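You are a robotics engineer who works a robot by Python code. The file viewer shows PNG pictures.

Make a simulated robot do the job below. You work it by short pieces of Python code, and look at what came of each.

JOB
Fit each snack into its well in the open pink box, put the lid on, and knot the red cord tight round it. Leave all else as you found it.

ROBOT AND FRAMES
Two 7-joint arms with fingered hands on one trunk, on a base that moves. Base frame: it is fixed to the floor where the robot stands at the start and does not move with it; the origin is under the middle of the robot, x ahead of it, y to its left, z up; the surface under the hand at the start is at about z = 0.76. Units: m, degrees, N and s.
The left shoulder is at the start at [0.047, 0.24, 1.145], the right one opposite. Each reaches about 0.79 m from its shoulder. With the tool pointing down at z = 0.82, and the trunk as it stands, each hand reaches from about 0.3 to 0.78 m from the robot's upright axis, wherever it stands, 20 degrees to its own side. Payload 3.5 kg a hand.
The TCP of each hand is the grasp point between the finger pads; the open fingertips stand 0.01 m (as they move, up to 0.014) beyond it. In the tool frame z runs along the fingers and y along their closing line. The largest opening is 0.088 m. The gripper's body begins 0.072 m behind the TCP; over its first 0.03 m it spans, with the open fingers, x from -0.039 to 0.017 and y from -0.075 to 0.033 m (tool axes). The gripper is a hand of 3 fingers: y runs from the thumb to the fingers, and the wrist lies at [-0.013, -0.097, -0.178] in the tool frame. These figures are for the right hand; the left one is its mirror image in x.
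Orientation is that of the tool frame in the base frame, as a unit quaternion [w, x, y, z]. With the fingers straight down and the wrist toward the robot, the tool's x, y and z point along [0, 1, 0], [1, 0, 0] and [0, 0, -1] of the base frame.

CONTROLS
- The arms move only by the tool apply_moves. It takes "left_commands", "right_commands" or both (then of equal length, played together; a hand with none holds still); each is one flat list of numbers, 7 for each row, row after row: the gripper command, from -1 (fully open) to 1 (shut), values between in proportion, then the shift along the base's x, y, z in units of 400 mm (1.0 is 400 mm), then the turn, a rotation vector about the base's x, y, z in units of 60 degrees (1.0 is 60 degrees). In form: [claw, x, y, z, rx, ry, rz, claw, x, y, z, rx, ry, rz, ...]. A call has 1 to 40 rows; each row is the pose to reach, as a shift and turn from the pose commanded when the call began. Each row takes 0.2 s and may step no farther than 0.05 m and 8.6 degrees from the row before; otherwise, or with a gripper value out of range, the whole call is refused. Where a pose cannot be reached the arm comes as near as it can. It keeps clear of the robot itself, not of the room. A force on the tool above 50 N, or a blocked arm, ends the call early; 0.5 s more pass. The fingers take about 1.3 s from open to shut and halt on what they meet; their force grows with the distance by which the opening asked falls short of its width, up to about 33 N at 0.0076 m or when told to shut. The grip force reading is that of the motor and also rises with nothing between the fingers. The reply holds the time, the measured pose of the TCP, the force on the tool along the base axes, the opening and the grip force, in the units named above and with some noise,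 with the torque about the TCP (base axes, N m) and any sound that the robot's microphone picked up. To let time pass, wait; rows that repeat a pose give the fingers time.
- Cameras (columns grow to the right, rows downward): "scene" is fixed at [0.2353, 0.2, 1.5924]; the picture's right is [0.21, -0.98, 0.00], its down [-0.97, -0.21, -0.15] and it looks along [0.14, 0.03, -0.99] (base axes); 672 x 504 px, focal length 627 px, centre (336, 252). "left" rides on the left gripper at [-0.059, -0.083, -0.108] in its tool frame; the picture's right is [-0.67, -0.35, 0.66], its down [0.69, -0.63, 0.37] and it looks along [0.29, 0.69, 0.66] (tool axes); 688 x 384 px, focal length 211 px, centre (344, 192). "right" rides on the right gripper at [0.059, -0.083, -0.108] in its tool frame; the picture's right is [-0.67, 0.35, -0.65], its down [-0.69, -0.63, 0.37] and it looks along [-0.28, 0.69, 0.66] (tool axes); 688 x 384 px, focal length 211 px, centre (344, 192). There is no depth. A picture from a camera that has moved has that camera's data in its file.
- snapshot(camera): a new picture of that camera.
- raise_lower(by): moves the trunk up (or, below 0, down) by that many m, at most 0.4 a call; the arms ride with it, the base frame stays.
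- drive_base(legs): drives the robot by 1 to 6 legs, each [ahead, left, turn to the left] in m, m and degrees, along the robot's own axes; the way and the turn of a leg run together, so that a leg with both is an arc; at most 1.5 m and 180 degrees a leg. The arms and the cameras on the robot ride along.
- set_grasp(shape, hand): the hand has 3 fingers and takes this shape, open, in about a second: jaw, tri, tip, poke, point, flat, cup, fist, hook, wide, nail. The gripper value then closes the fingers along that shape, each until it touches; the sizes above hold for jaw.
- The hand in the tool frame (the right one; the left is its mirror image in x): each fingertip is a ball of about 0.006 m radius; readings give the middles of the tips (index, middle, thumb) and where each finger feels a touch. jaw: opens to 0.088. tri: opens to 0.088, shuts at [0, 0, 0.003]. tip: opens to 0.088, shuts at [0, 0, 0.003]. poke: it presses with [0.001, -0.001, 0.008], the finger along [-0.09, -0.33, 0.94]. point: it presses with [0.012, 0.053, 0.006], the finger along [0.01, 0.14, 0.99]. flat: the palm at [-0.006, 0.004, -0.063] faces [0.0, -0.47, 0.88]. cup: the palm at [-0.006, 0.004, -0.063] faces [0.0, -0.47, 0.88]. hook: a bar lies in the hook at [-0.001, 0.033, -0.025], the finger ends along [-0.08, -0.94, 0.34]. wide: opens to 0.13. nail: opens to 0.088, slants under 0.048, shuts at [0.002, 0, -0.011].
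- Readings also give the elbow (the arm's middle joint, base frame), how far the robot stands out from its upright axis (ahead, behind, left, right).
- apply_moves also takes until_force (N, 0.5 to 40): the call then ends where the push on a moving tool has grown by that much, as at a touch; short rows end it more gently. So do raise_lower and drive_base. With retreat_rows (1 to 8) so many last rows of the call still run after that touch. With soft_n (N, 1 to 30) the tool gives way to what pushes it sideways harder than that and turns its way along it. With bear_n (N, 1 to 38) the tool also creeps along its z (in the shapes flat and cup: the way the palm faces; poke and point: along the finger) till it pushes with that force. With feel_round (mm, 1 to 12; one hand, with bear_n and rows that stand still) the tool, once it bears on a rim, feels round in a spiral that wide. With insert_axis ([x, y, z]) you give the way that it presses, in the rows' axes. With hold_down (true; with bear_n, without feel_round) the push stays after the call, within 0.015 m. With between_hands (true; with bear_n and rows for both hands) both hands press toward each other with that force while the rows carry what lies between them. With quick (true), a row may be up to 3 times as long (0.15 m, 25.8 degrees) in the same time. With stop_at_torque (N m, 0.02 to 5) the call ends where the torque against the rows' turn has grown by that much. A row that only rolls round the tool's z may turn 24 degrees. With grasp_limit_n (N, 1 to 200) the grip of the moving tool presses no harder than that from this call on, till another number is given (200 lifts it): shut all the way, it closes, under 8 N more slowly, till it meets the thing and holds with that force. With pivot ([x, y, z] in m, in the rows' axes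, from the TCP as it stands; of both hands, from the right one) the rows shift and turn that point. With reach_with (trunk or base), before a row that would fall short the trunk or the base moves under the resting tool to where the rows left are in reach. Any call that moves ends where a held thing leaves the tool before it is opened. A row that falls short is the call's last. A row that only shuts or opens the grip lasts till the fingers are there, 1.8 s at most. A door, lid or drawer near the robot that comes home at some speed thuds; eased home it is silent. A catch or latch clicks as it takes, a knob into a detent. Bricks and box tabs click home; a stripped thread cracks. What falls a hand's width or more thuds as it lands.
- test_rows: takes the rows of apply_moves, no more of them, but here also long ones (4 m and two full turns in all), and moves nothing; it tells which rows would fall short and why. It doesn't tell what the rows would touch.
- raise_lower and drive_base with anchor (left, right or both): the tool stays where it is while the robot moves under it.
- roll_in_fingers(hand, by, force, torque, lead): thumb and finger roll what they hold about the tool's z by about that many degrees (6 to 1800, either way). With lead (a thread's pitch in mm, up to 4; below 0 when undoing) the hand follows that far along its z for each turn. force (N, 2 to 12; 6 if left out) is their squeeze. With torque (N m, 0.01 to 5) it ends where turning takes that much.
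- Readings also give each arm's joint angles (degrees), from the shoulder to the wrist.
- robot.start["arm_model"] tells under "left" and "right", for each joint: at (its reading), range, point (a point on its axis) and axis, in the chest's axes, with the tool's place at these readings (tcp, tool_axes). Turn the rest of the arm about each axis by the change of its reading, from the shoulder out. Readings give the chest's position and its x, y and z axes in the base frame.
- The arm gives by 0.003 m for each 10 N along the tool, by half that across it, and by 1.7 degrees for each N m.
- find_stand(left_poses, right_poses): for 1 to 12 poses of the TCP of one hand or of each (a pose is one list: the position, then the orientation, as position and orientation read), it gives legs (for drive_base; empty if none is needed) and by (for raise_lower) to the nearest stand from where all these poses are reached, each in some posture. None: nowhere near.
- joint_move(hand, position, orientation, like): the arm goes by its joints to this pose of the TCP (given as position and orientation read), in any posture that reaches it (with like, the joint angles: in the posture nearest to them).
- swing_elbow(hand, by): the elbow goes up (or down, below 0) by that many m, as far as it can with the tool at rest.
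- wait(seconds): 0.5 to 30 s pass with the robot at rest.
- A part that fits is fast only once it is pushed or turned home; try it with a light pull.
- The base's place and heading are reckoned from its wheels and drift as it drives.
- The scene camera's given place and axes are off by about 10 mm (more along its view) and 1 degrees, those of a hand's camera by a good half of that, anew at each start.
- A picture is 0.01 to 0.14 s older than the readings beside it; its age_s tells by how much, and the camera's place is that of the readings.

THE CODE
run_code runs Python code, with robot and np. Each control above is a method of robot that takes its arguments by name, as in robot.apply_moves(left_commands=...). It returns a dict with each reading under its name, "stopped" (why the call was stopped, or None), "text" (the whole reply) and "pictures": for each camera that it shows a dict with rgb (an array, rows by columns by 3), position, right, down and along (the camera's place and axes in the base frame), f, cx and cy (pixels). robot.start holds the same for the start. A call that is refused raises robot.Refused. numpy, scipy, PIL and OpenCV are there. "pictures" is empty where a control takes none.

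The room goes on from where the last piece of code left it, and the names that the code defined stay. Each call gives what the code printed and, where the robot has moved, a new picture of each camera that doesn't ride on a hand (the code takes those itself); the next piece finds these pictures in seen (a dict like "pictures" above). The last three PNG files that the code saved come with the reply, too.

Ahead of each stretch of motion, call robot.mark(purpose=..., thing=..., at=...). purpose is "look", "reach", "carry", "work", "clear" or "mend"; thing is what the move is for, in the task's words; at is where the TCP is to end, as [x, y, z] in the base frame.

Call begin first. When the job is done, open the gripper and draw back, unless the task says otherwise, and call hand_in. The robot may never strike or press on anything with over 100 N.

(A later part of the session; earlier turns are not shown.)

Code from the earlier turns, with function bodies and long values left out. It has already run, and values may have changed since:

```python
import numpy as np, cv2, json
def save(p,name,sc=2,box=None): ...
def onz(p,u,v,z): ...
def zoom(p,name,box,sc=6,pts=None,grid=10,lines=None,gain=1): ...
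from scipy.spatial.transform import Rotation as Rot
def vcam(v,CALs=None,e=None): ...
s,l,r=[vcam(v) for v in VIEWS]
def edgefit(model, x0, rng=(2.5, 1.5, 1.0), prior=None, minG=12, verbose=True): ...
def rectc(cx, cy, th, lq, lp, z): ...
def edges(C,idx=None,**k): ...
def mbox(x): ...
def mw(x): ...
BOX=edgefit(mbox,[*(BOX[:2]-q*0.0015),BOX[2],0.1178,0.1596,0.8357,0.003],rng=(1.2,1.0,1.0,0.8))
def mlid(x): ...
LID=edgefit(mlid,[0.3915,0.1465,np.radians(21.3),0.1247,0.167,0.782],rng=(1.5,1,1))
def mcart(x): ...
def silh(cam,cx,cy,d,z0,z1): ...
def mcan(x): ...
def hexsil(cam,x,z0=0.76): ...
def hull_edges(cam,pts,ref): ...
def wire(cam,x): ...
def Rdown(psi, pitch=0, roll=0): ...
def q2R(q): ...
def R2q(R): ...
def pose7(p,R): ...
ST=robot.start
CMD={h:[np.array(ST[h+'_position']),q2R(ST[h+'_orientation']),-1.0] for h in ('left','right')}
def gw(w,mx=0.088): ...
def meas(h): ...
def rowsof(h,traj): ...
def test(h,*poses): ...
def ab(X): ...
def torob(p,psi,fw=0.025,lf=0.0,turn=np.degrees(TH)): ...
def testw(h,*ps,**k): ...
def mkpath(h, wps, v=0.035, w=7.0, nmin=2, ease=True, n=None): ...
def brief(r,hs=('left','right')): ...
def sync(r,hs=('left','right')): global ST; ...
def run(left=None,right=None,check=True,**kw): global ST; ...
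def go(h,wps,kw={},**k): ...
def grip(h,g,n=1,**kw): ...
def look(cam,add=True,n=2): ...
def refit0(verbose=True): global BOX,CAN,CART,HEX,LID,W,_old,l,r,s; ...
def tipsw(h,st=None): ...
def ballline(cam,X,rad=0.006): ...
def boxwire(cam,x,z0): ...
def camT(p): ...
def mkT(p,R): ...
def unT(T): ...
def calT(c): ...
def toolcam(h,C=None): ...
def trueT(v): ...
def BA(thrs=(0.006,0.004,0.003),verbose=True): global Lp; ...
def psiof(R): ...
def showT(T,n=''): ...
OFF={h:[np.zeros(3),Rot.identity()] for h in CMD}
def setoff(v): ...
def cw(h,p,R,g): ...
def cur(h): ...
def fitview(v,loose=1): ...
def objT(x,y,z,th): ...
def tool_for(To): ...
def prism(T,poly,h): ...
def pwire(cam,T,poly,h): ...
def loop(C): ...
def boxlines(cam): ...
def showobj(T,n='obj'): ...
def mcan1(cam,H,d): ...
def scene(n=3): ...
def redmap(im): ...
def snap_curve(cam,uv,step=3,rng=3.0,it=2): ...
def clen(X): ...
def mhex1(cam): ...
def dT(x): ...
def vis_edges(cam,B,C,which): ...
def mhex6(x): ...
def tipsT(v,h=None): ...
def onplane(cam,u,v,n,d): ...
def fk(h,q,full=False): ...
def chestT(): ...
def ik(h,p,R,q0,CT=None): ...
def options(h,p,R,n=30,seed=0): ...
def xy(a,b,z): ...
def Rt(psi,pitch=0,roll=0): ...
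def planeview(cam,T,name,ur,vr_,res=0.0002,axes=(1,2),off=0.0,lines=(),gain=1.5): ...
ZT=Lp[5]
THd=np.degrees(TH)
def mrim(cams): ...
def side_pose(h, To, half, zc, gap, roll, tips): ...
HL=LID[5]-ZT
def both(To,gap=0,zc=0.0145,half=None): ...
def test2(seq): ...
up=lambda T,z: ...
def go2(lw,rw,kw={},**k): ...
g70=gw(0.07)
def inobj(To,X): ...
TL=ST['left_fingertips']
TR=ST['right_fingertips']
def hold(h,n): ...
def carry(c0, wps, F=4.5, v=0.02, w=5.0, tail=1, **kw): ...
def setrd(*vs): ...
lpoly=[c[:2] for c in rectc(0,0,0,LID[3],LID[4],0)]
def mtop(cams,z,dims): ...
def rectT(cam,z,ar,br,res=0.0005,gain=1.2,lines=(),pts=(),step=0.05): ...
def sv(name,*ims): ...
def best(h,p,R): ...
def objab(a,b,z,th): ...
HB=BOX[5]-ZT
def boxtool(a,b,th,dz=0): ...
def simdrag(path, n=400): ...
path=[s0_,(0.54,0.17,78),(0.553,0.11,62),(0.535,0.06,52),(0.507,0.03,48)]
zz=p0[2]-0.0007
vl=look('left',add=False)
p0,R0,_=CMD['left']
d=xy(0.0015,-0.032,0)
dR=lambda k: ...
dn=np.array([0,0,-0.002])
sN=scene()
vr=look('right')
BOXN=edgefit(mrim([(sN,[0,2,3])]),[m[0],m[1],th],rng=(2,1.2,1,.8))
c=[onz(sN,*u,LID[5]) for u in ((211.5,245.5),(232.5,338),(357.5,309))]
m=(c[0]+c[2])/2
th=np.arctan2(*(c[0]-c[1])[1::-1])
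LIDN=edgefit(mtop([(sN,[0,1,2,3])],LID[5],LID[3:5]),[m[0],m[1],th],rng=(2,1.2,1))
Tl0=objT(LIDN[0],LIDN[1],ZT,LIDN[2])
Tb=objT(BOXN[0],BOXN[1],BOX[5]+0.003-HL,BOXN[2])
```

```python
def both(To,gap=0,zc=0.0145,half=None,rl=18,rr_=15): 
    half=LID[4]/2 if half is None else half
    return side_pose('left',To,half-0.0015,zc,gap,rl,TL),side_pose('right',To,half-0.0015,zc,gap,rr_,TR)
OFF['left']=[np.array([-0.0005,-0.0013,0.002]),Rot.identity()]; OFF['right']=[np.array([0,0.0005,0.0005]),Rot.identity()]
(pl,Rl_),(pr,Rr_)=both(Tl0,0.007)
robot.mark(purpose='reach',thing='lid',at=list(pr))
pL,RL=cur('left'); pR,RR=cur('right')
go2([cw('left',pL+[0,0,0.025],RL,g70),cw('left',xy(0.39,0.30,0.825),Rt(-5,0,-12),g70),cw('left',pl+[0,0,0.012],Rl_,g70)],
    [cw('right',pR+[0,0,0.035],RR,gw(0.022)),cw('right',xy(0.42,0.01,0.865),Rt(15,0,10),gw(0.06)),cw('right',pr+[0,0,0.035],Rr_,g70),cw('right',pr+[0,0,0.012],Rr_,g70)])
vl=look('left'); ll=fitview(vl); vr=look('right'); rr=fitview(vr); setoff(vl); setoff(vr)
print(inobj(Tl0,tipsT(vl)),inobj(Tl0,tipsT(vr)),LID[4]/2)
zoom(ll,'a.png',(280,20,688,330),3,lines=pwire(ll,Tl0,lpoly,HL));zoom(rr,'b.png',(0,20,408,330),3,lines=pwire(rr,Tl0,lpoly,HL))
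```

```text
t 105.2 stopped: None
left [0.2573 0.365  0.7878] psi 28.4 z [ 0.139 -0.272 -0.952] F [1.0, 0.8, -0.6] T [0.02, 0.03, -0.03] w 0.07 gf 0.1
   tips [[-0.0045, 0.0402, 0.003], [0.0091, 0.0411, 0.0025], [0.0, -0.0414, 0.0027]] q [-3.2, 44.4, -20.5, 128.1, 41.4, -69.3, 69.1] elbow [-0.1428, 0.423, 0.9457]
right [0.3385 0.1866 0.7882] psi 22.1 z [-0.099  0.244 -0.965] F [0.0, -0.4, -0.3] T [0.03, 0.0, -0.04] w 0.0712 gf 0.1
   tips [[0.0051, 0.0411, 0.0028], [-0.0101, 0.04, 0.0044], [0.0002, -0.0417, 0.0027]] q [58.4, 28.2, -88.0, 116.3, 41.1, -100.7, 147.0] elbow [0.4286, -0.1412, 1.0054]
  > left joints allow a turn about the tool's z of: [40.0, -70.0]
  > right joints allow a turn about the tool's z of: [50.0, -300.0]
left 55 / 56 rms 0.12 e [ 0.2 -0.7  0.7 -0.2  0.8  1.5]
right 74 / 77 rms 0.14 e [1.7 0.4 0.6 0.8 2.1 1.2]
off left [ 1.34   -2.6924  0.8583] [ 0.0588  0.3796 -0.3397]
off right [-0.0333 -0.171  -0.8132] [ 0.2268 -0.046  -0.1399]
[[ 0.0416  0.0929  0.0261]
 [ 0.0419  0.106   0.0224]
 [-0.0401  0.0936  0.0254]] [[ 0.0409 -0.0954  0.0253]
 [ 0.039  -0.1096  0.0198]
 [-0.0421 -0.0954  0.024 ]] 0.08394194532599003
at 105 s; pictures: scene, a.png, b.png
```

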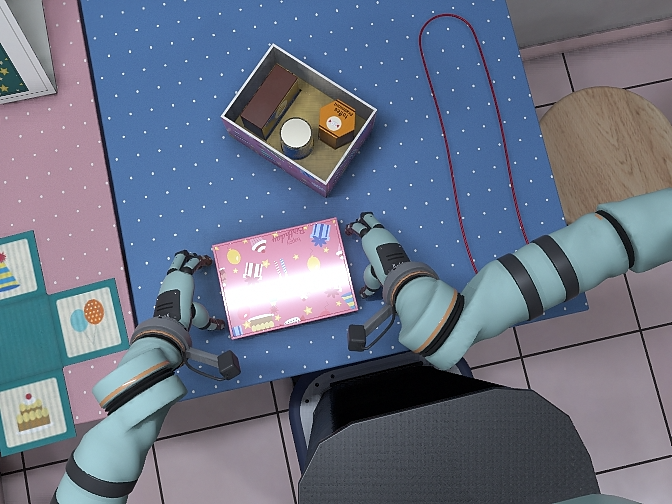

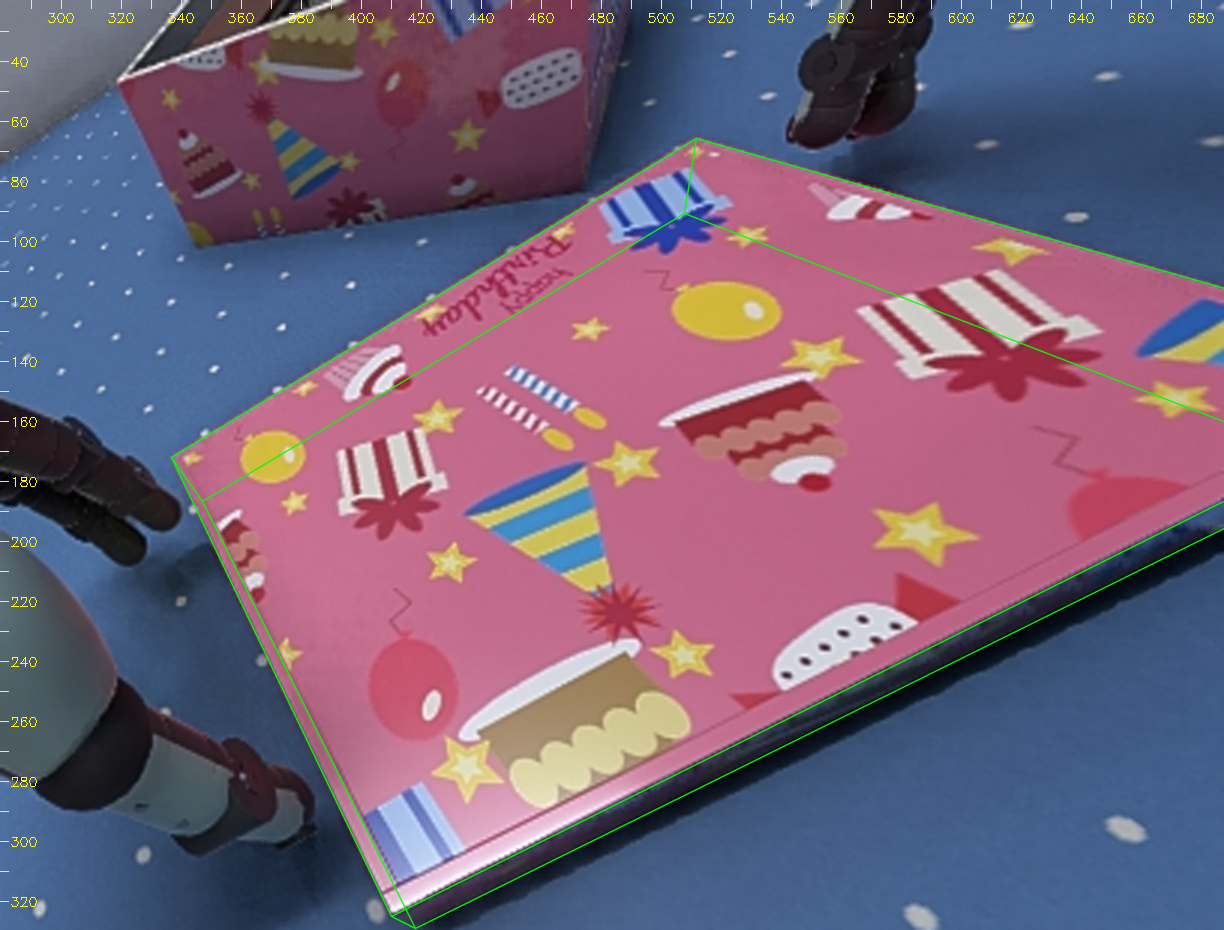

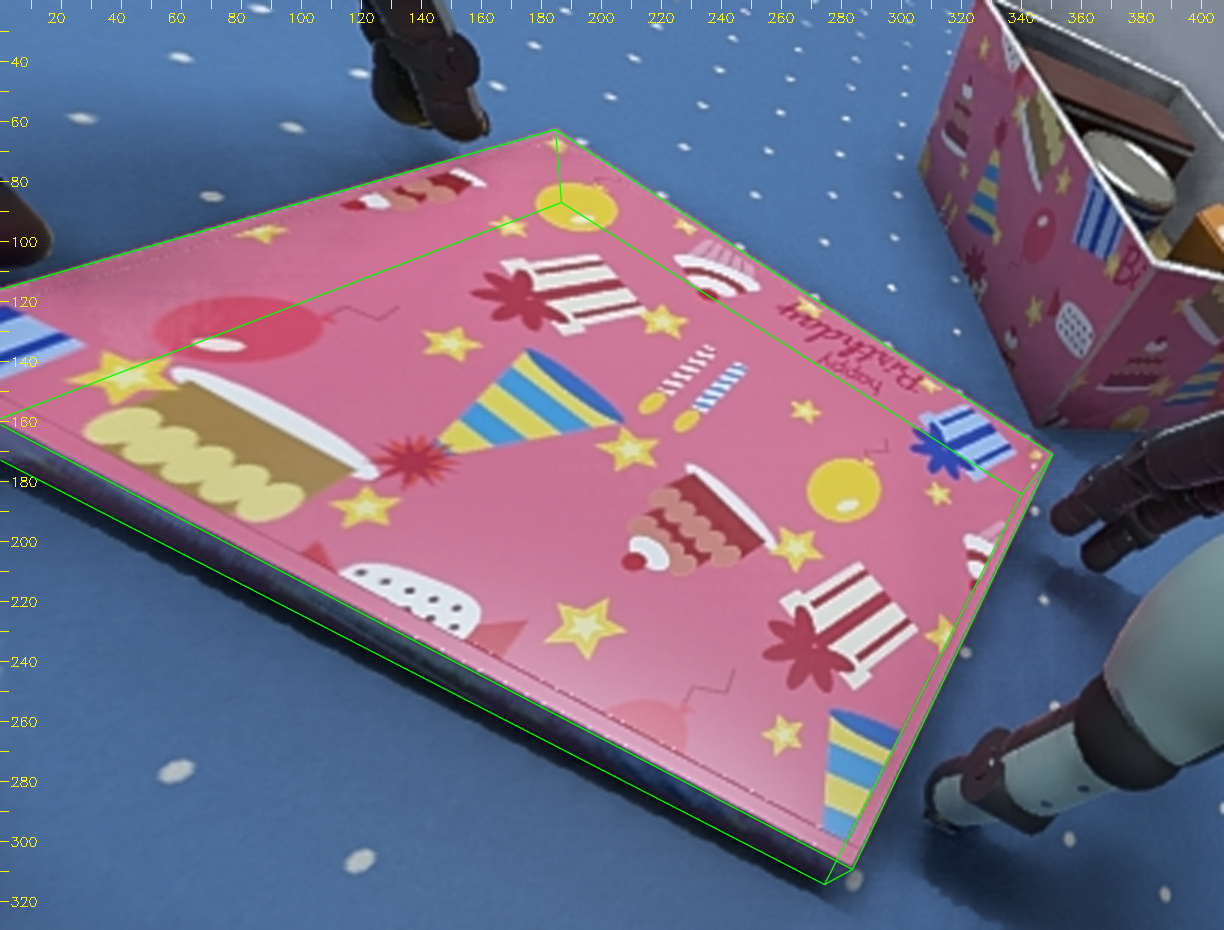

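```python
TL=np.array(ST['left_fingertips']); TR=np.array(ST['right_fingertips']); TL[2,0]+=0.001; TR[2,0]-=0.001
tl=[];tr_=[]
for gap,zc in ((0.005,0.019),(0.003,0.0148),(0.0,0.0145),(-0.0015,0.0145),(-0.003,0.0145),(-0.003,0.0145),(-0.003,0.0145)):
    q=both(Tl0,gap,zc); tl.append(cw('left',*q[0],g70)); tr_.append(cw('right',*q[1],g70))
run(left=tl,right=tr_)
def looks():
    global vl,vr,ll,rr,sN
    vl=look('left',add=False); ll=fitview(vl); vr=look('right',add=False); rr=fitview(vr); sN=scene()
looks(); print(inobj(Tl0,tipsT(vl)),inobj(Tl0,tipsT(vr)))
```

```text
t 107.1 stopped: None
left [0.2588 0.3599 0.7763] psi 29.6 z [ 0.15  -0.265 -0.952] F [-3.4, 5.3, 0.2] T [0.04, 0.02, -0.01] w 0.0691 gf 0.0
   tips [[-0.0037, 0.0408, 0.0034], [0.0091, 0.0411, 0.0025], [0.0024, -0.0427, 0.002]] q [-3.9, 41.7, -21.6, 126.6, 37.5, -68.4, 69.3] elbow [-0.1419, 0.4095, 0.9366]
right [0.3352 0.1949 0.7781] psi 21.6 z [-0.094  0.243 -0.965] F [3.0, -5.0, 0.5] T [0.01, -0.05, 0.02] w 0.0671 gf 0.0
   tips [[0.0051, 0.0411, 0.0028], [-0.0101, 0.04, 0.0044], [-0.0022, -0.0421, 0.0022]] q [58.4, 25.8, -88.9, 113.3, 40.5, -100.3, 147.8] elbow [0.4238, -0.1294, 1.0037]
  > left_mean force: [-2.4, 4.55, -0.17]
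  > left_touch: [[-0.0082, 0.0426, 0.0065], -, [-0.0013, -0.043, 0.0045]]
  > right_mean force: [2.32, -5.02, 0.8]
  > right_touch: [[0.0089, 0.0402, 0.0054], -, [0.0028, -0.0432, 0.0046]]
  > left joints allow a turn about the tool's z of: [40.0, -70.0]
  > right joints allow a turn about the tool's z of: [50.0, -290.0]
left 52 / 54 rms 0.13 e [ 1.1  0.3 -0.   0.1  0.1 -0.3]
right 67 / 69 rms 0.13 e [ 2.  -0.   0.  -1.6  0.8 -0.1]
[[ 0.0414  0.089   0.0139]
 [ 0.0409  0.1015  0.0108]
 [-0.0423  0.0896  0.0133]] [[ 0.0411 -0.0859  0.0167]
 [ 0.0391 -0.1001  0.0112]
 [-0.0424 -0.0876  0.0153]]
at 107 s; pictures: scene
```

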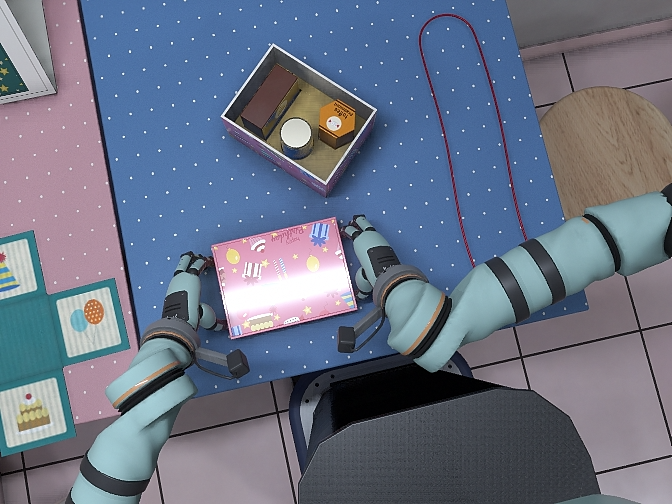

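```python
def sqz():
    d=np.array(ST['left_position'])-np.array(ST['right_position']); d/=np.linalg.norm(d)
    f=lambda h:np.array(ST.get(h+'_mean force',ST[h+'_force']))
    print('squeeze L %.1f R %.1f'%(f('left')@d,-f('right')@d),'rest',(f('left')-d*(f('left')@d)).round(1),(f('right')-d*(f('right')@d)).round(1)); return (f('left')@d-f('right')@d)/2
def carry2(c0,wps,ds=0.0,v=0.014,w=3.5,tail=2,pre=0,**kw):
    # rigid move of both hands about the point c0 (true frame); ds: each hand closes in by this much
    sv_=CMD['right']; CMD['right']=[np.zeros(3),Rot.identity(),0]
    tr=mkpath('right',[(np.array(d,float),Rot.from_rotvec(rv),0) for d,rv in wps],v=v,w=w); CMD['right']=sv_
    tr=[(np.zeros(3),Rot.identity(),0)]*pre+tr+[tr[-1]]*tail
    ax=CMD['left'][0]-CMD['right'][0]; ax/=np.linalg.norm(ax); out={}
    for h,sg in (('left',-1),('right',1)):
        c=np.array(c0)-OFF[h][0]; p0,R0,g=CMD[h]
        out[h]=[(c+d+R.apply(p0+sg*ax*ds*min(1,(i+1)/max(pre,1))-c),R*R0,g) for i,(d,R,_) in enumerate(tr)]
    r_=run(**out,**kw); sqz(); return r_
setoff(vl); setoff(vr)
def fitlid(T0,cams=None,rng=(3,2,1.2)):
    def m(x):
        B,C=prism(T0@dT(x),lpoly,HL); o=[]
        for c,idx in cams or [(sN,[0,1,2,3]),(ll,[0,1,3]),(rr,[0,1,3])]: o+=[(c,e) for e in edges(C,idx)]
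        return o
    x=edgefit(m,np.zeros(6),rng=rng,prior=lambda x:x/np.array([.01,.01,.01,.1,.1,.1])*0.3); return T0@dT(x)
Tl=fitlid(Tl0); showobj(Tl,'lid'); showobj(Tl0)
robot.mark(purpose='carry',thing='lid',at=list(Tb[:3,3]))
carry2(Tl[:3,3],[([0,0,0.02],[0,0,0])],ds=0.0025,pre=2,v=0.008)
Tp=up(Tl,0.02); looks(); Tl=fitlid(Tp); showobj(Tl,'lid'); print(inobj(Tl,tipsT(vl)),inobj(Tl,tipsT(vr)))
zoom(ll,'a.png',(280,20,688,350),3,lines=pwire(ll,Tl,lpoly,HL));zoom(rr,'b.png',(0,20,408,350),3,lines=pwire(rr,Tl,lpoly,HL))
```

```text
off left [-0.0599  0.2656  0.158 ] [ 0.2689  0.5052 -0.2028]
off right [ 0.0963 -1.3334  0.6414] [ 0.2595 -0.1203  0.0348]
n 142 med 0.1 rms 0.14
lid [0.2984 0.2775 0.761 ] yaw 25.48 up [ 0.0013 -0.0004  1.    ]
obj [0.2982 0.2764 0.7607] yaw 25.36 up [0. 0. 1.]
t 109.4 stopped: None
left [0.2587 0.3595 0.7965] psi 29.4 z [ 0.149 -0.263 -0.953] F [-5.7, 10.5, 0.3] T [0.02, 0.0, -0.11] w 0.0691 gf 0.1
   tips [[-0.0051, 0.0414, 0.0029], [0.0091, 0.0411, 0.0025], [-0.0013, -0.0423, 0.0016]] q [-3.3, 42.4, -20.3, 130.0, 40.2, -73.0, 71.4] elbow [-0.1418, 0.4116, 0.9405]
right [0.3356 0.1961 0.7986] psi 21.3 z [-0.093  0.239 -0.966] F [5.6, -11.3, -0.2] T [-0.07, 0.02, -0.09] w 0.0669 gf 1.2
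   tips [[0.0021, 0.0387, 0.0039], [-0.0099, 0.0395, 0.0024], [-0.0066, -0.0348, 0.0034]] q [58.9, 26.0, -86.2, 116.0, 44.4, -104.6, 148.0] elbow [0.4276, -0.1281, 1.0031]
  > left_mean force: [-6.06, 10.1, -0.38]
  > left_touch: [[-0.0092, 0.0421, 0.0076], -, [-0.0037, -0.0445, 0.0068]]
  > right_mean force: [5.66, -10.11, 0.14]
  > right_touch: [[0.0045, 0.0383, 0.0056], -, [-0.002, -0.0365, 0.0061]]
  > left joints allow a turn about the tool's z of: [40.0, -70.0]
  > right joints allow a turn about the tool's z of: [50.0, -280.0]
squeeze L 11.7 R 11.6 rest [-1.1 -0.5 -0.2] [0.7 0.3 0. ]
left 49 / 49 rms 0.14 e [1.  0.6 1.1 0.6 0.4 0.5]
right 70 / 75 rms 0.12 e [ 1.2 -0.6  0.2 -1.1  1.6  0.7]
n 129 med 0.09 rms 0.24
lid [0.3001 0.2752 0.7809] yaw 26.52 up [ 0.0073 -0.0069  0.9999]
[[ 0.0426  0.0881  0.014 ]
 [ 0.0416  0.1017  0.01  ]
 [-0.0412  0.0882  0.0137]] [[ 0.0363 -0.0865  0.016 ]
 [ 0.036  -0.0986  0.0145]
 [-0.0377 -0.0884  0.0139]]
at 109 s; pictures: scene, a.png, b.png
```

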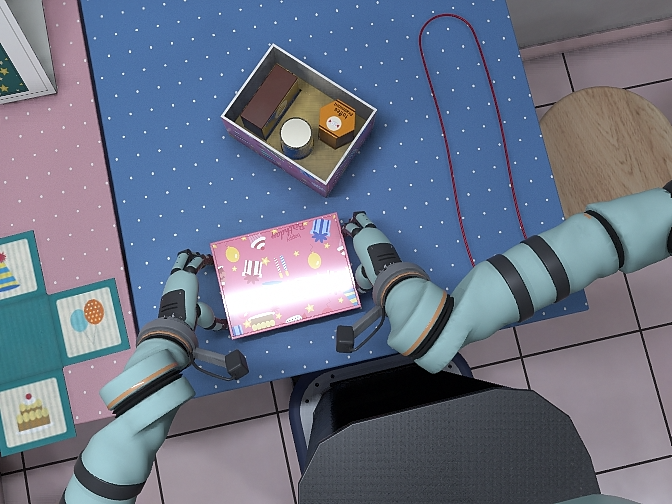

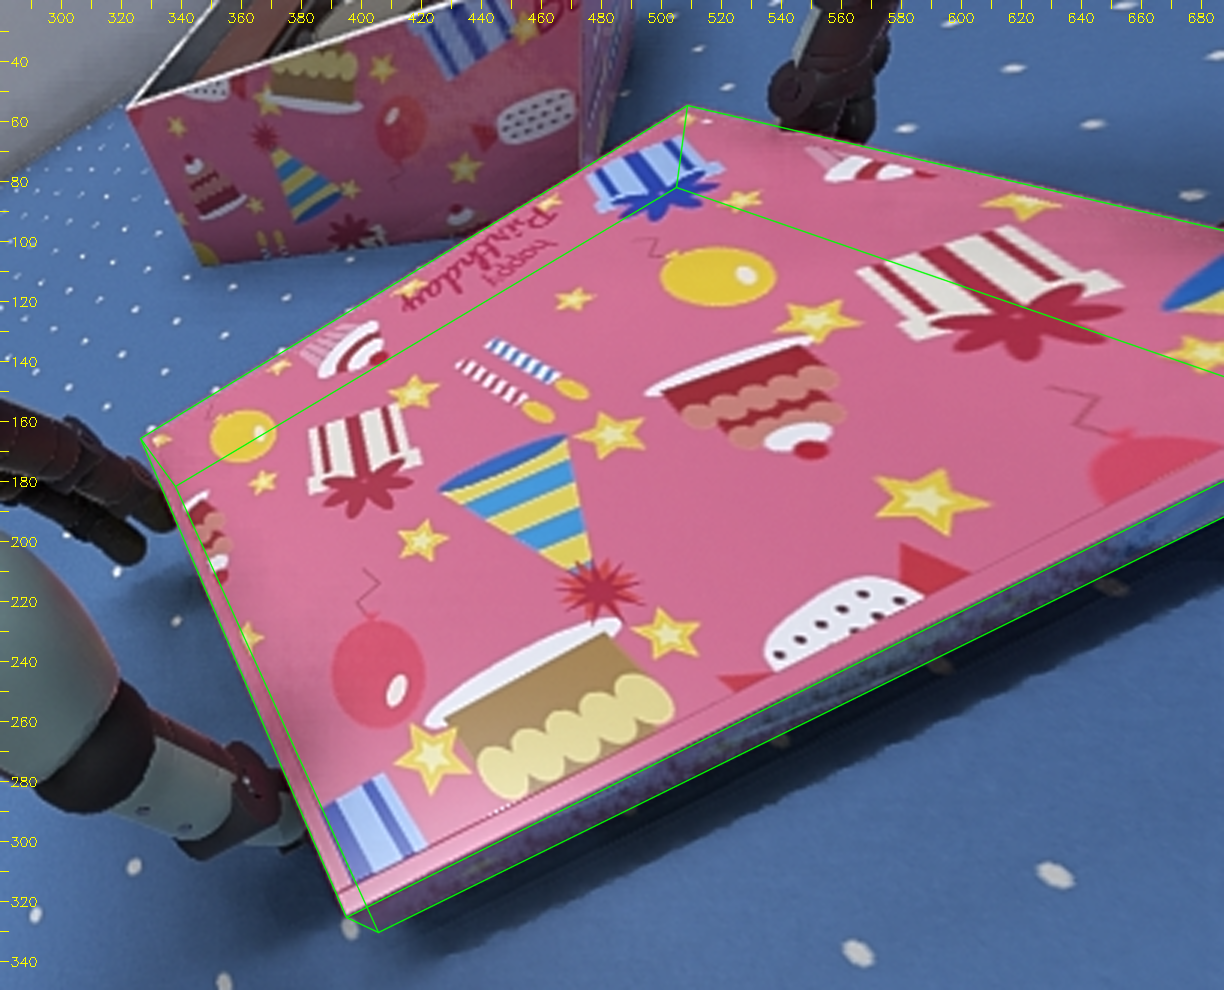

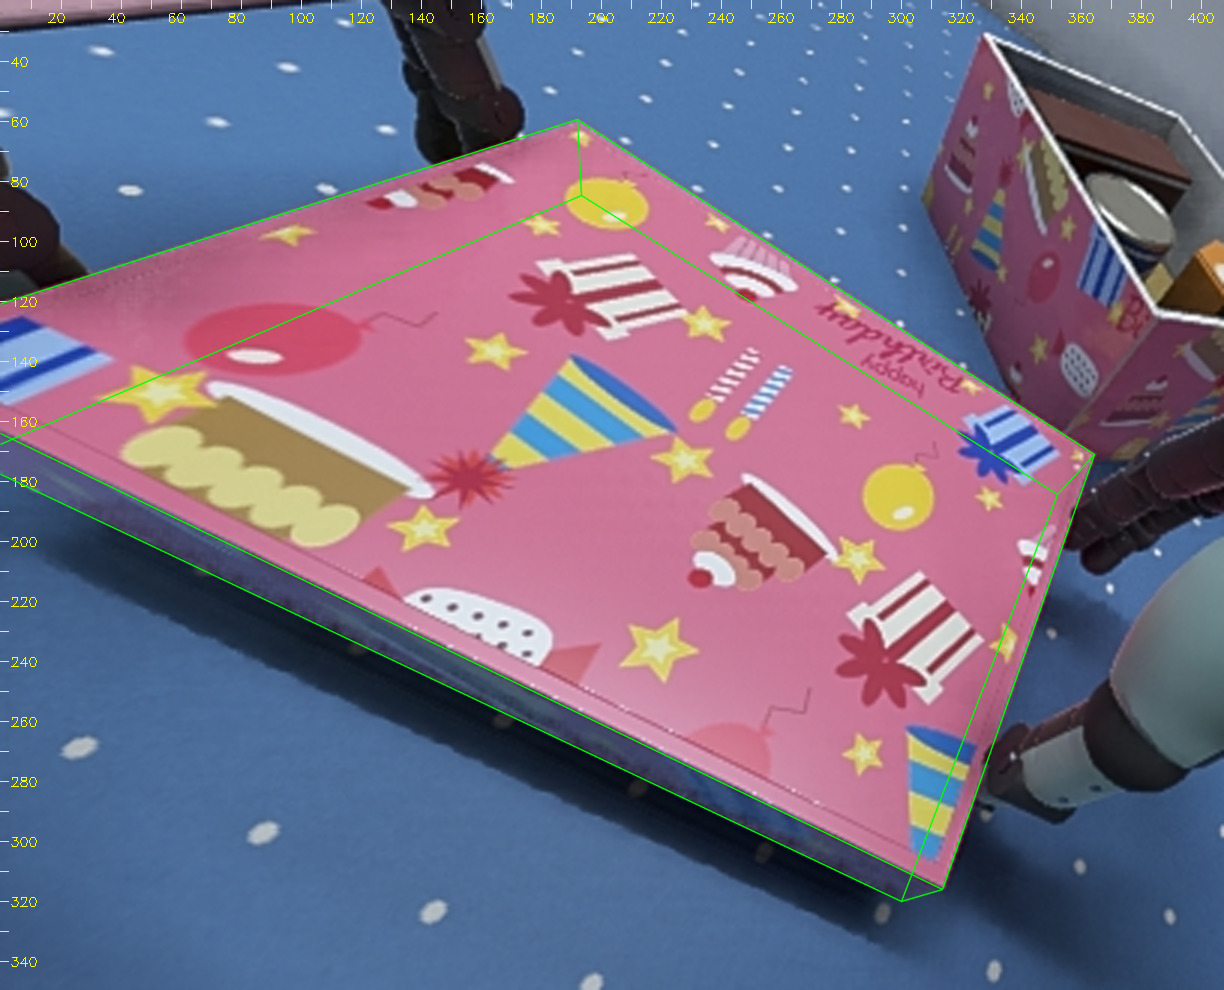

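```python
setoff(vl); setoff(vr)
d=xy(0.008,-0.008,0.070)
carry2(Tl[:3,3],[(d,[0,0,np.radians(-4)])],v=0.014)
Tp=mkT(Tl[:3,3]+d,Rot.from_rotvec([0,0,np.radians(-4)])*unT(Tl)[1]); looks(); Tl=fitlid(Tp); showobj(Tl,'lid'); print(inobj(Tl,tipsT(vl)),inobj(Tl,tipsT(vr)))
zoom(rr,'b.png',(0,20,408,350),2,lines=pwire(rr,Tl,lpoly,HL))
```

```text
off left [-0.833   1.6518  0.2236] [ 0.4896  0.4929 -0.2051]
off right [ 1.4977 -2.5788  1.058 ] [ 0.0183 -0.1945 -0.2541]
t 111.5 stopped: None
left [0.2755 0.3572 0.8663] psi 25.7 z [ 0.132 -0.272 -0.953] F [-3.7, 10.4, 0.6] T [0.07, 0.02, -0.01] w 0.0695 gf 0.0
   tips [[-0.0051, 0.0414, 0.0029], [0.0091, 0.0411, 0.0025], [-0.0006, -0.0418, 0.0024]] q [5.4, 47.4, -16.7, 136.8, 55.9, -86.2, 77.6] elbow [-0.1039, 0.4524, 0.9552]
right [0.3413 0.1916 0.8682] psi 17.4 z [-0.075  0.243 -0.967] F [4.8, -9.5, -0.3] T [-0.07, -0.01, -0.07] w 0.0678 gf 1.2
   tips [[0.0015, 0.0396, 0.0028], [-0.0098, 0.04, 0.0036], [-0.0059, -0.0379, 0.0022]] q [62.1, 26.9, -77.8, 124.6, 60.7, -122.1, 156.4] elbow [0.4378, -0.1224, 1.0228]
  > left_mean force: [-4.88, 10.07, -0.32]
  > left_touch: [[-0.0097, 0.0429, 0.0079], -, [-0.0032, -0.0452, 0.0064]]
  > right_mean force: [4.34, -10.25, -0.16]
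  > right_touch: [[0.005, 0.0401, 0.0052], -, [-0.0022, -0.0387, 0.0053]]
  > left joints allow a turn about the tool's z of: [300.0, -50.0]
  > right joints allow a turn about the tool's z of: [10.0, -250.0]
squeeze L 11.2 R 11.1 rest [-0.8 -0.3 -0.2] [ 0.2  0.1 -0.3]
left 55 / 70 rms 0.14 e [-0.4  0.3  0.2  2.5 -1.   1.4]
right 70 / 83 rms 0.15 e [ 1.6  0.  -1.1 -2.3  1.1  0.7]
n 139 med 0.1 rms 0.2
lid [0.3114 0.2721 0.8509] yaw 22.75 up [ 0.0076 -0.0104  0.9999]
[[ 0.0419  0.0879  0.0142]
 [ 0.041   0.1014  0.0101]
 [-0.0414  0.0883  0.0129]] [[ 0.0364 -0.0874  0.0164]
 [ 0.0358 -0.0982  0.0129]
 [-0.0414 -0.0874  0.0147]]
at 112 s; pictures: scene, b.png
```

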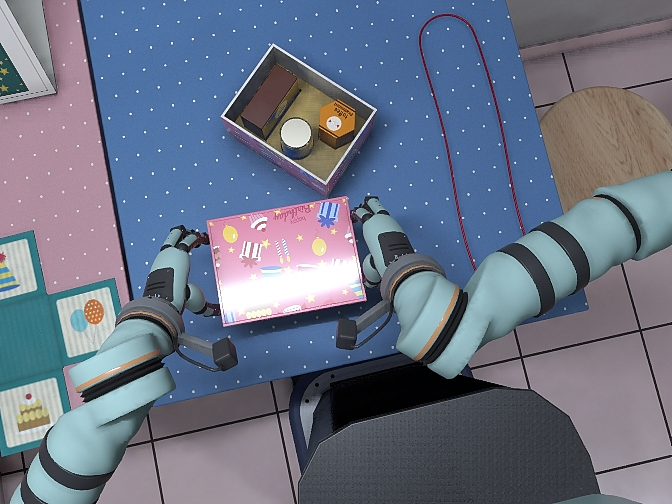

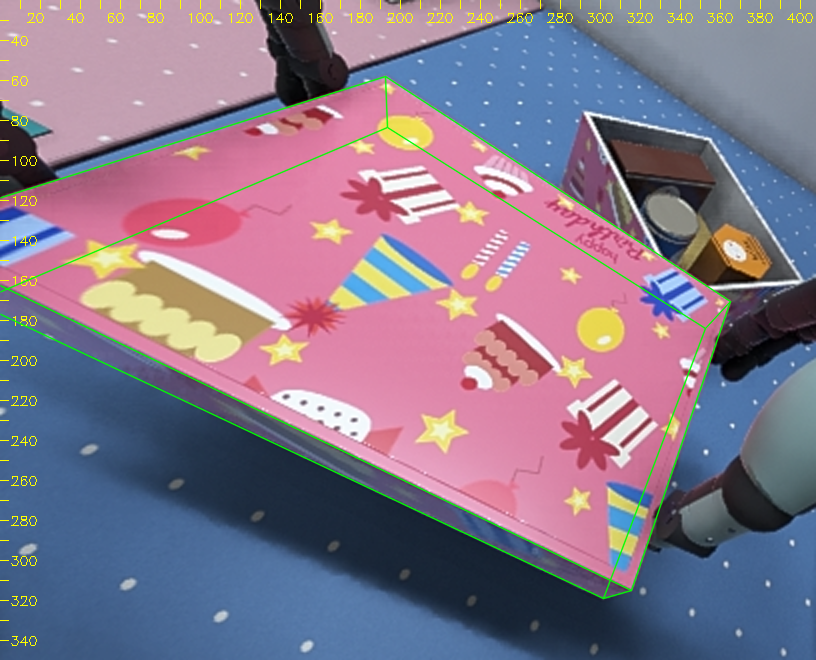

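```python
setoff(vl); setoff(vr)
def delta(Tfrom,Tto):
    return Tto[:3,3]-Tfrom[:3,3],(unT(Tto)[1]*unT(Tfrom)[1].inv()).as_rotvec()
Tt=objT(BOXN[0],BOXN[1],BOX[5]+0.006,BOXN[2]); d,rv=delta(Tl,Tt); print(d,np.degrees(rv))
carry2(Tl[:3,3],[(np.r_[d[:2]*0.55,0],rv*0.4),(np.r_[d[:2]*0.97,-0.002],rv*0.95),(d,rv)],v=0.016,w=3.5)
looks(); Tl=fitlid(Tt,rng=(4,3,2,1.2)); showobj(Tl,'lid'); showobj(Tt,'want'); print(inobj(Tl,tipsT(vl)),inobj(Tl,tipsT(vr)))
TB=objT(BOXN[0],BOXN[1],ZT,BOXN[2]); bpoly=[c[:2] for c in rectc(0,0,0,BOX[3],BOX[4],0)]
zoom(ll,'a.png',(280,20,688,384),3,lines=pwire(ll,Tl,lpoly,HL)+pwire(ll,TB,bpoly,HB),gain=1.3);zoom(rr,'b.png',(0,20,408,384),3,lines=pwire(rr,Tl,lpoly,HL)+pwire(rr,TB,bpoly,HB),gain=1.3)
```

```text
off left [-0.9468  1.8302  0.7007] [0.478  0.3888 0.0373]
off right [ 1.808  -1.7654  0.2427] [-0.0649 -0.3165 -0.1836]
[ 0.1903  0.0286 -0.0083] [ -0.7325  -0.1866 -43.9232]
t 115.4 stopped: None
left [0.5369 0.3859 0.8587] psi -18.7 z [-0.1   -0.3   -0.949] F [1.9, 8.9, 0.0] T [-0.01, -0.04, -0.15] w 0.0715 gf 0.0
   tips [[-0.0057, 0.0405, 0.0044], [0.0091, 0.0411, 0.0025], [0.0001, -0.0412, 0.0029]] q [60.4, 24.9, -26.1, 48.7, 97.1, -79.3, -4.2] elbow [0.1833, 0.4215, 1.0332]
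right [0.4657 0.2208 0.8607] psi -26.6 z [ 0.114  0.215 -0.97 ] F [-3.0, -8.7, 0.2] T [-0.02, 0.03, -0.06] w 0.0681 gf 0.9
   tips [[0.003, 0.0413, 0.0029], [-0.0098, 0.04, 0.0036], [-0.0046, -0.0394, 0.0024]] q [48.5, 4.8, -47.8, 92.0, 56.2, -150.7, 170.9] elbow [0.3499, -0.0644, 0.9559]
  > left_mean force: [2.38, 8.24, -0.21]
  > left_touch: [[-0.0087, 0.0419, 0.0074], -, [-0.0032, -0.0447, 0.0069]]
  > right_mean force: [-2.16, -7.92, 0.23]
  > right_touch: [[0.0057, 0.0408, 0.0041], -, [-0.0011, -0.0398, 0.0036]]
  > left joints allow a turn about the tool's z of: [10.0, -110.0]
  > right joints allow a turn about the tool's z of: [10.0, -270.0]
squeeze L 8.5 R 8.1 rest [-1.   0.4 -0.1] [ 1.1 -0.5  0.1]
left 90 / 94 rms 0.14 e [-0.2  0.5  1.6  0.8  0.   1.9]
right 94 / 96 rms 0.10 e [ 0.8 -1.2  2.2 -0.9  0.9  0.8]
n 128 med 0.09 rms 0.22
lid [0.5025 0.3001 0.8428] yaw -21.72 up [-0.0011  0.0009  1.    ]
want [0.5017 0.3007 0.8426] yaw -21.18 up [ 0. -0.  1.]
[[ 0.0412  0.0869  0.0131]
 [ 0.0411  0.1016  0.0103]
 [-0.0407  0.089   0.0124]] [[ 0.0374 -0.0869  0.0162]
 [ 0.0351 -0.099   0.0125]
 [-0.0436 -0.0875  0.0145]]
at 115 s; pictures: scene, a.png, b.png
```

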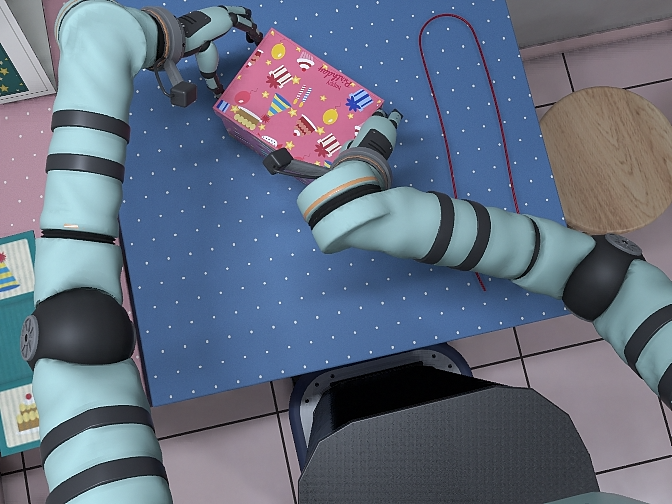

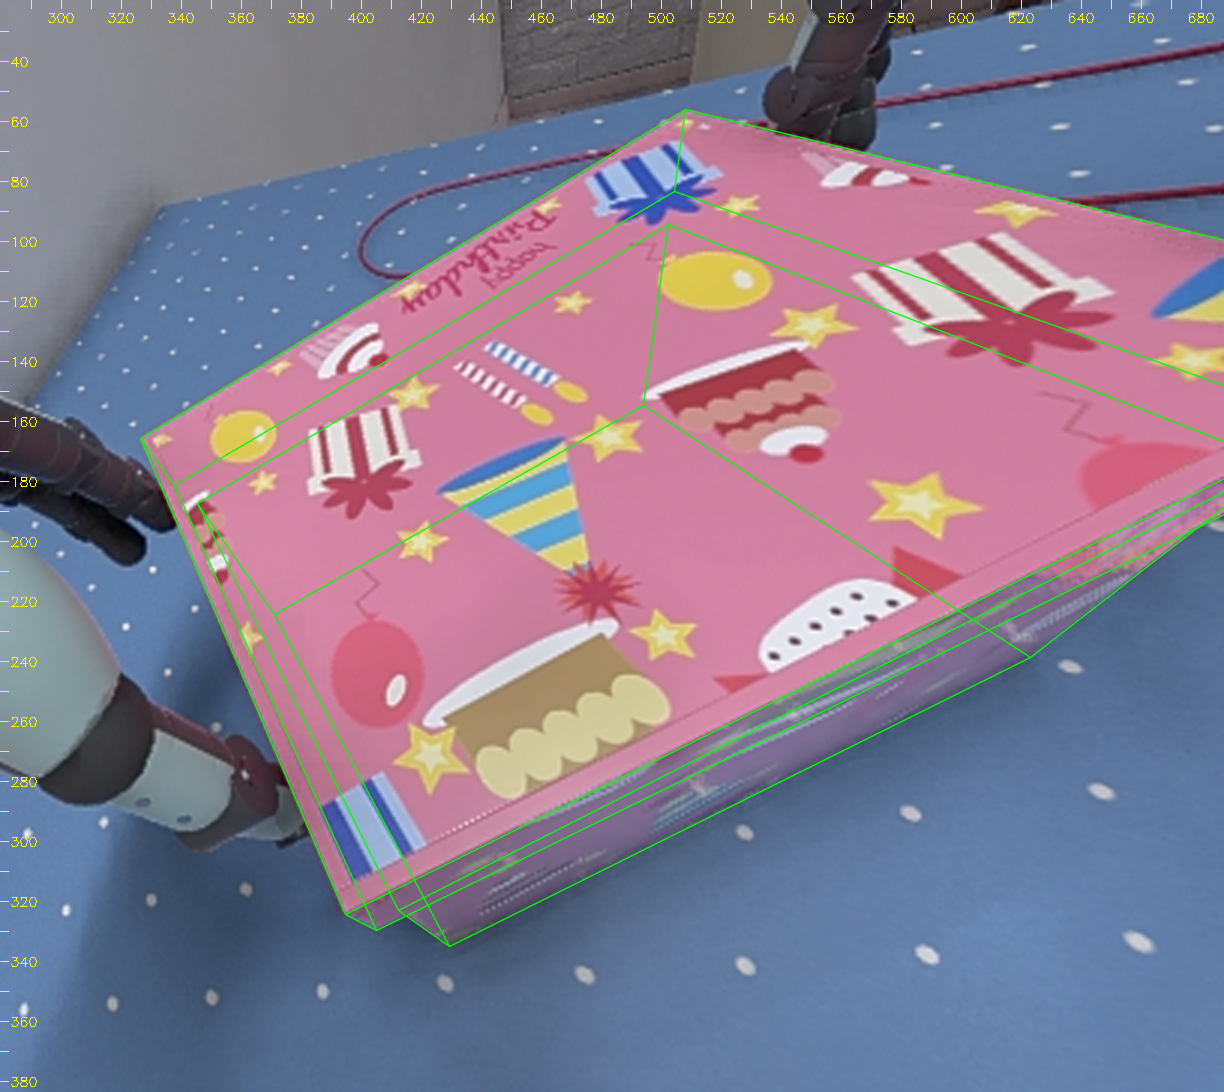

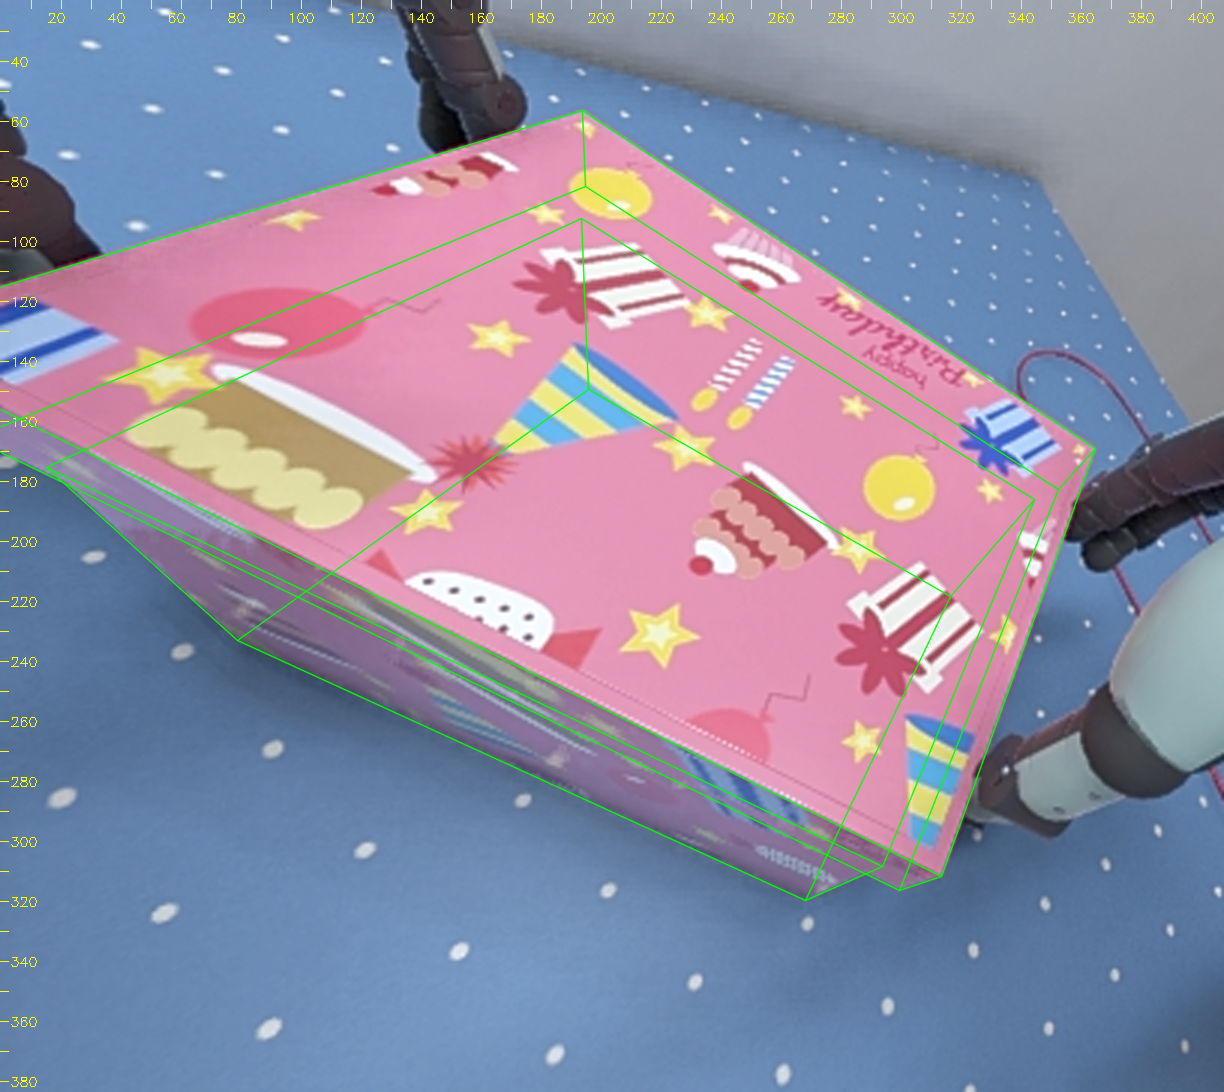

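```python
setoff(vl); setoff(vr)
Tt=objT(BOXN[0],BOXN[1],BOX[5]+0.002,BOXN[2]); d,rv=delta(Tl,Tt); print(d,np.degrees(rv))
carry2(Tl[:3,3],[(d,rv)],tail=1)
looks(); Tl=fitlid(Tt,rng=(3,2,1.2)); showobj(Tl,'lid'); showobj(Tt,'want')
def cornererr(Tl,TB): 
    B,_=prism(Tl,lpoly,HL); return (inobj(TB,np.array(B))-np.c_[np.array(lpoly),np.full(4,HB)])*1000
print(cornererr(Tl,TB))
```

```text
off left [0.8309 1.0591 1.0773] [ 0.5185 -0.0254 -0.489 ]
off right [ 0.6866 -2.8006  0.1798] [-0.2072 -0.1566 -0.2478]
[-0.0008  0.0006 -0.0042] [0.0516 0.0607 0.5404]
t 116.5 stopped: None
left [0.5357 0.3872 0.8532] psi -18.0 z [-0.094 -0.3   -0.949] F [2.7, 6.4, 0.2] T [0.01, -0.05, -0.16] w 0.0657 gf 0.0
   tips [[-0.0048, 0.0415, 0.0035], [0.0091, 0.0411, 0.0025], [-0.0005, -0.0415, 0.0021]] q [59.6, 24.9, -26.3, 49.2, 96.4, -78.3, -4.0] elbow [0.1798, 0.4199, 1.0314]
right [0.4663 0.2213 0.8572] psi -26.1 z [ 0.109  0.22  -0.969] F [-2.6, -6.1, -0.2] T [-0.04, 0.02, -0.02] w 0.0681 gf 0.7
   tips [[0.003, 0.0413, 0.0029], [-0.0098, 0.04, 0.0036], [-0.004, -0.0389, 0.0032]] q [47.1, 4.2, -47.0, 91.7, 51.9, -147.3, 166.8] elbow [0.3477, -0.064, 0.9495]
  > left_touch: [[-0.0085, 0.0421, 0.0063], -, [-0.0042, -0.0452, 0.0058]]
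  > right_touch: [[0.0068, 0.0406, 0.0037], -, [0.0002, -0.0397, 0.0045]]
  > left joints allow a turn about the tool's z of: [20.0, -110.0]
  > right joints allow a turn about the tool's z of: [20.0, -270.0]
squeeze L 6.9 R 6.6 rest [ 0.  -0.   0.4] [-0.   0.  -0.3]
left 86 / 88 rms 0.15 e [-0.4  0.8 -0.1  2.1 -0.4  0.2]
right 100 / 101 rms 0.10 e [ 1.2 -1.2  1.6 -3.3  1.   0.7]
n 126 med 0.08 rms 0.15
lid [0.5016 0.3011 0.8387] yaw -21.12 up [ 0.0015 -0.0002  1.    ]
want [0.5017 0.3007 0.8386] yaw -21.18 up [ 0. -0.  1.]
[[-0.2754  0.4627  1.9487]
 [-0.0937  0.4628  2.0058]
 [-0.0935  0.3266  2.1907]
 [-0.2752  0.3264  2.1336]]
at 116 s; pictures: scene
```

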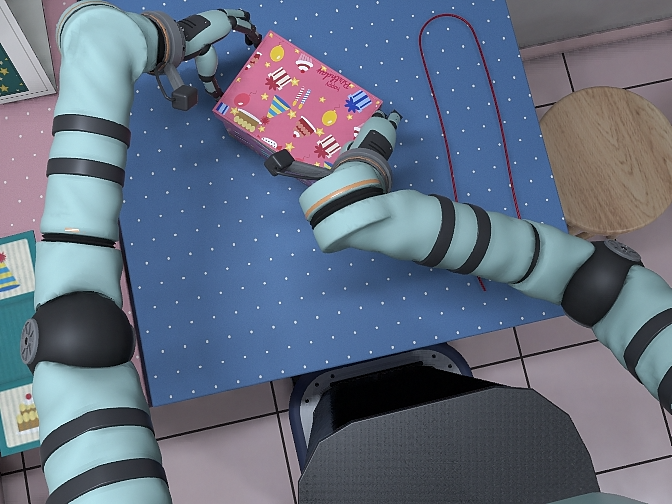

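```python
setoff(vl); setoff(vr)
carry2(Tl[:3,3],[([0,-0.0002,-0.0245],[0,0,0])],v=0.005,tail=0,until_force=3.0)
dz=ST['left_position'][2]-0.8532
looks(); Tl=fitlid(up(Tt,dz),rng=(3,2,1.2)); showobj(Tl,'lid'); print(cornererr(Tl,TB))
zoom(ll,'a.png',(280,20,688,384),3,lines=pwire(ll,Tl,lpoly,HL)[:1],gain=1.3)
```

```text
off left [0.6961 1.2225 0.7892] [ 0.5898 -0.1353 -0.2556]
off right [ 0.7066 -2.6219  0.2016] [ 0.0853 -0.0827 -0.2786]
t 118.4 stopped: stopped in row 7 (left hand): the force on the tool changed by as much as was asked; the commanded pose now lies on the row's line, as far along as the tool got
left [0.5354 0.3866 0.8334] psi -18.1 z [-0.096 -0.299 -0.95 ] F [1.3, 6.8, -0.1] T [0.04, 0.01, -0.18] w 0.0662 gf 0.2
   tips [[-0.0048, 0.0415, 0.0035], [0.0091, 0.0411, 0.0025], [-0.0005, -0.0415, 0.0021]] q [59.1, 23.4, -25.9, 45.6, 95.6, -76.2, -8.0] elbow [0.1828, 0.4169, 1.0279]
right [0.4663 0.2201 0.8357] psi -26.1 z [ 0.11   0.218 -0.97 ] F [-2.2, -6.8, 0.2] T [-0.01, 0.01, 0.04] w 0.0681 gf 0.7
   tips [[0.003, 0.0413, 0.0029], [-0.0098, 0.04, 0.0036], [-0.0054, -0.0394, 0.0014]] q [45.6, 4.2, -48.2, 89.6, 46.3, -140.9, 163.2] elbow [0.3427, -0.0703, 0.9428]
  > left_touch: [[-0.0094, 0.0414, 0.0053], -, [-0.0034, -0.0457, 0.0057]]
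  > right_touch: [[0.0073, 0.0397, 0.0043], -, [-0.0008, -0.0408, 0.0039]]
  > left joints allow a turn about the tool's z of: [10.0, -100.0]
  > right joints allow a turn about the tool's z of: [20.0, -280.0]
  > stopped in row 7 (left hand): the force on the tool changed by as much as was asked; the commanded pose now lies on the row's line, as far along as the tool got
squeeze L 6.8 R 7.1 rest [-1.3  0.5 -0. ] [ 0.5 -0.2  0.1]
left 86 / 91 rms 0.14 e [-0.4  0.6  0.2  1.  -0.9  0.1]
right 95 / 97 rms 0.10 e [ 1.  -0.6  0.4 -1.1 -0.7  1.5]
n 124 med 0.08 rms 0.18
lid [0.5014 0.3009 0.8174] yaw -21.07 up [-0.0025 -0.0075  1.    ]
[[ -0.5229   0.1979 -18.5247]
 [ -0.21     0.2034 -19.8557]
 [ -0.2098  -0.0317 -19.8025]
 [ -0.5227  -0.0373 -18.4715]]
at 118 s; pictures: scene, a.png
```

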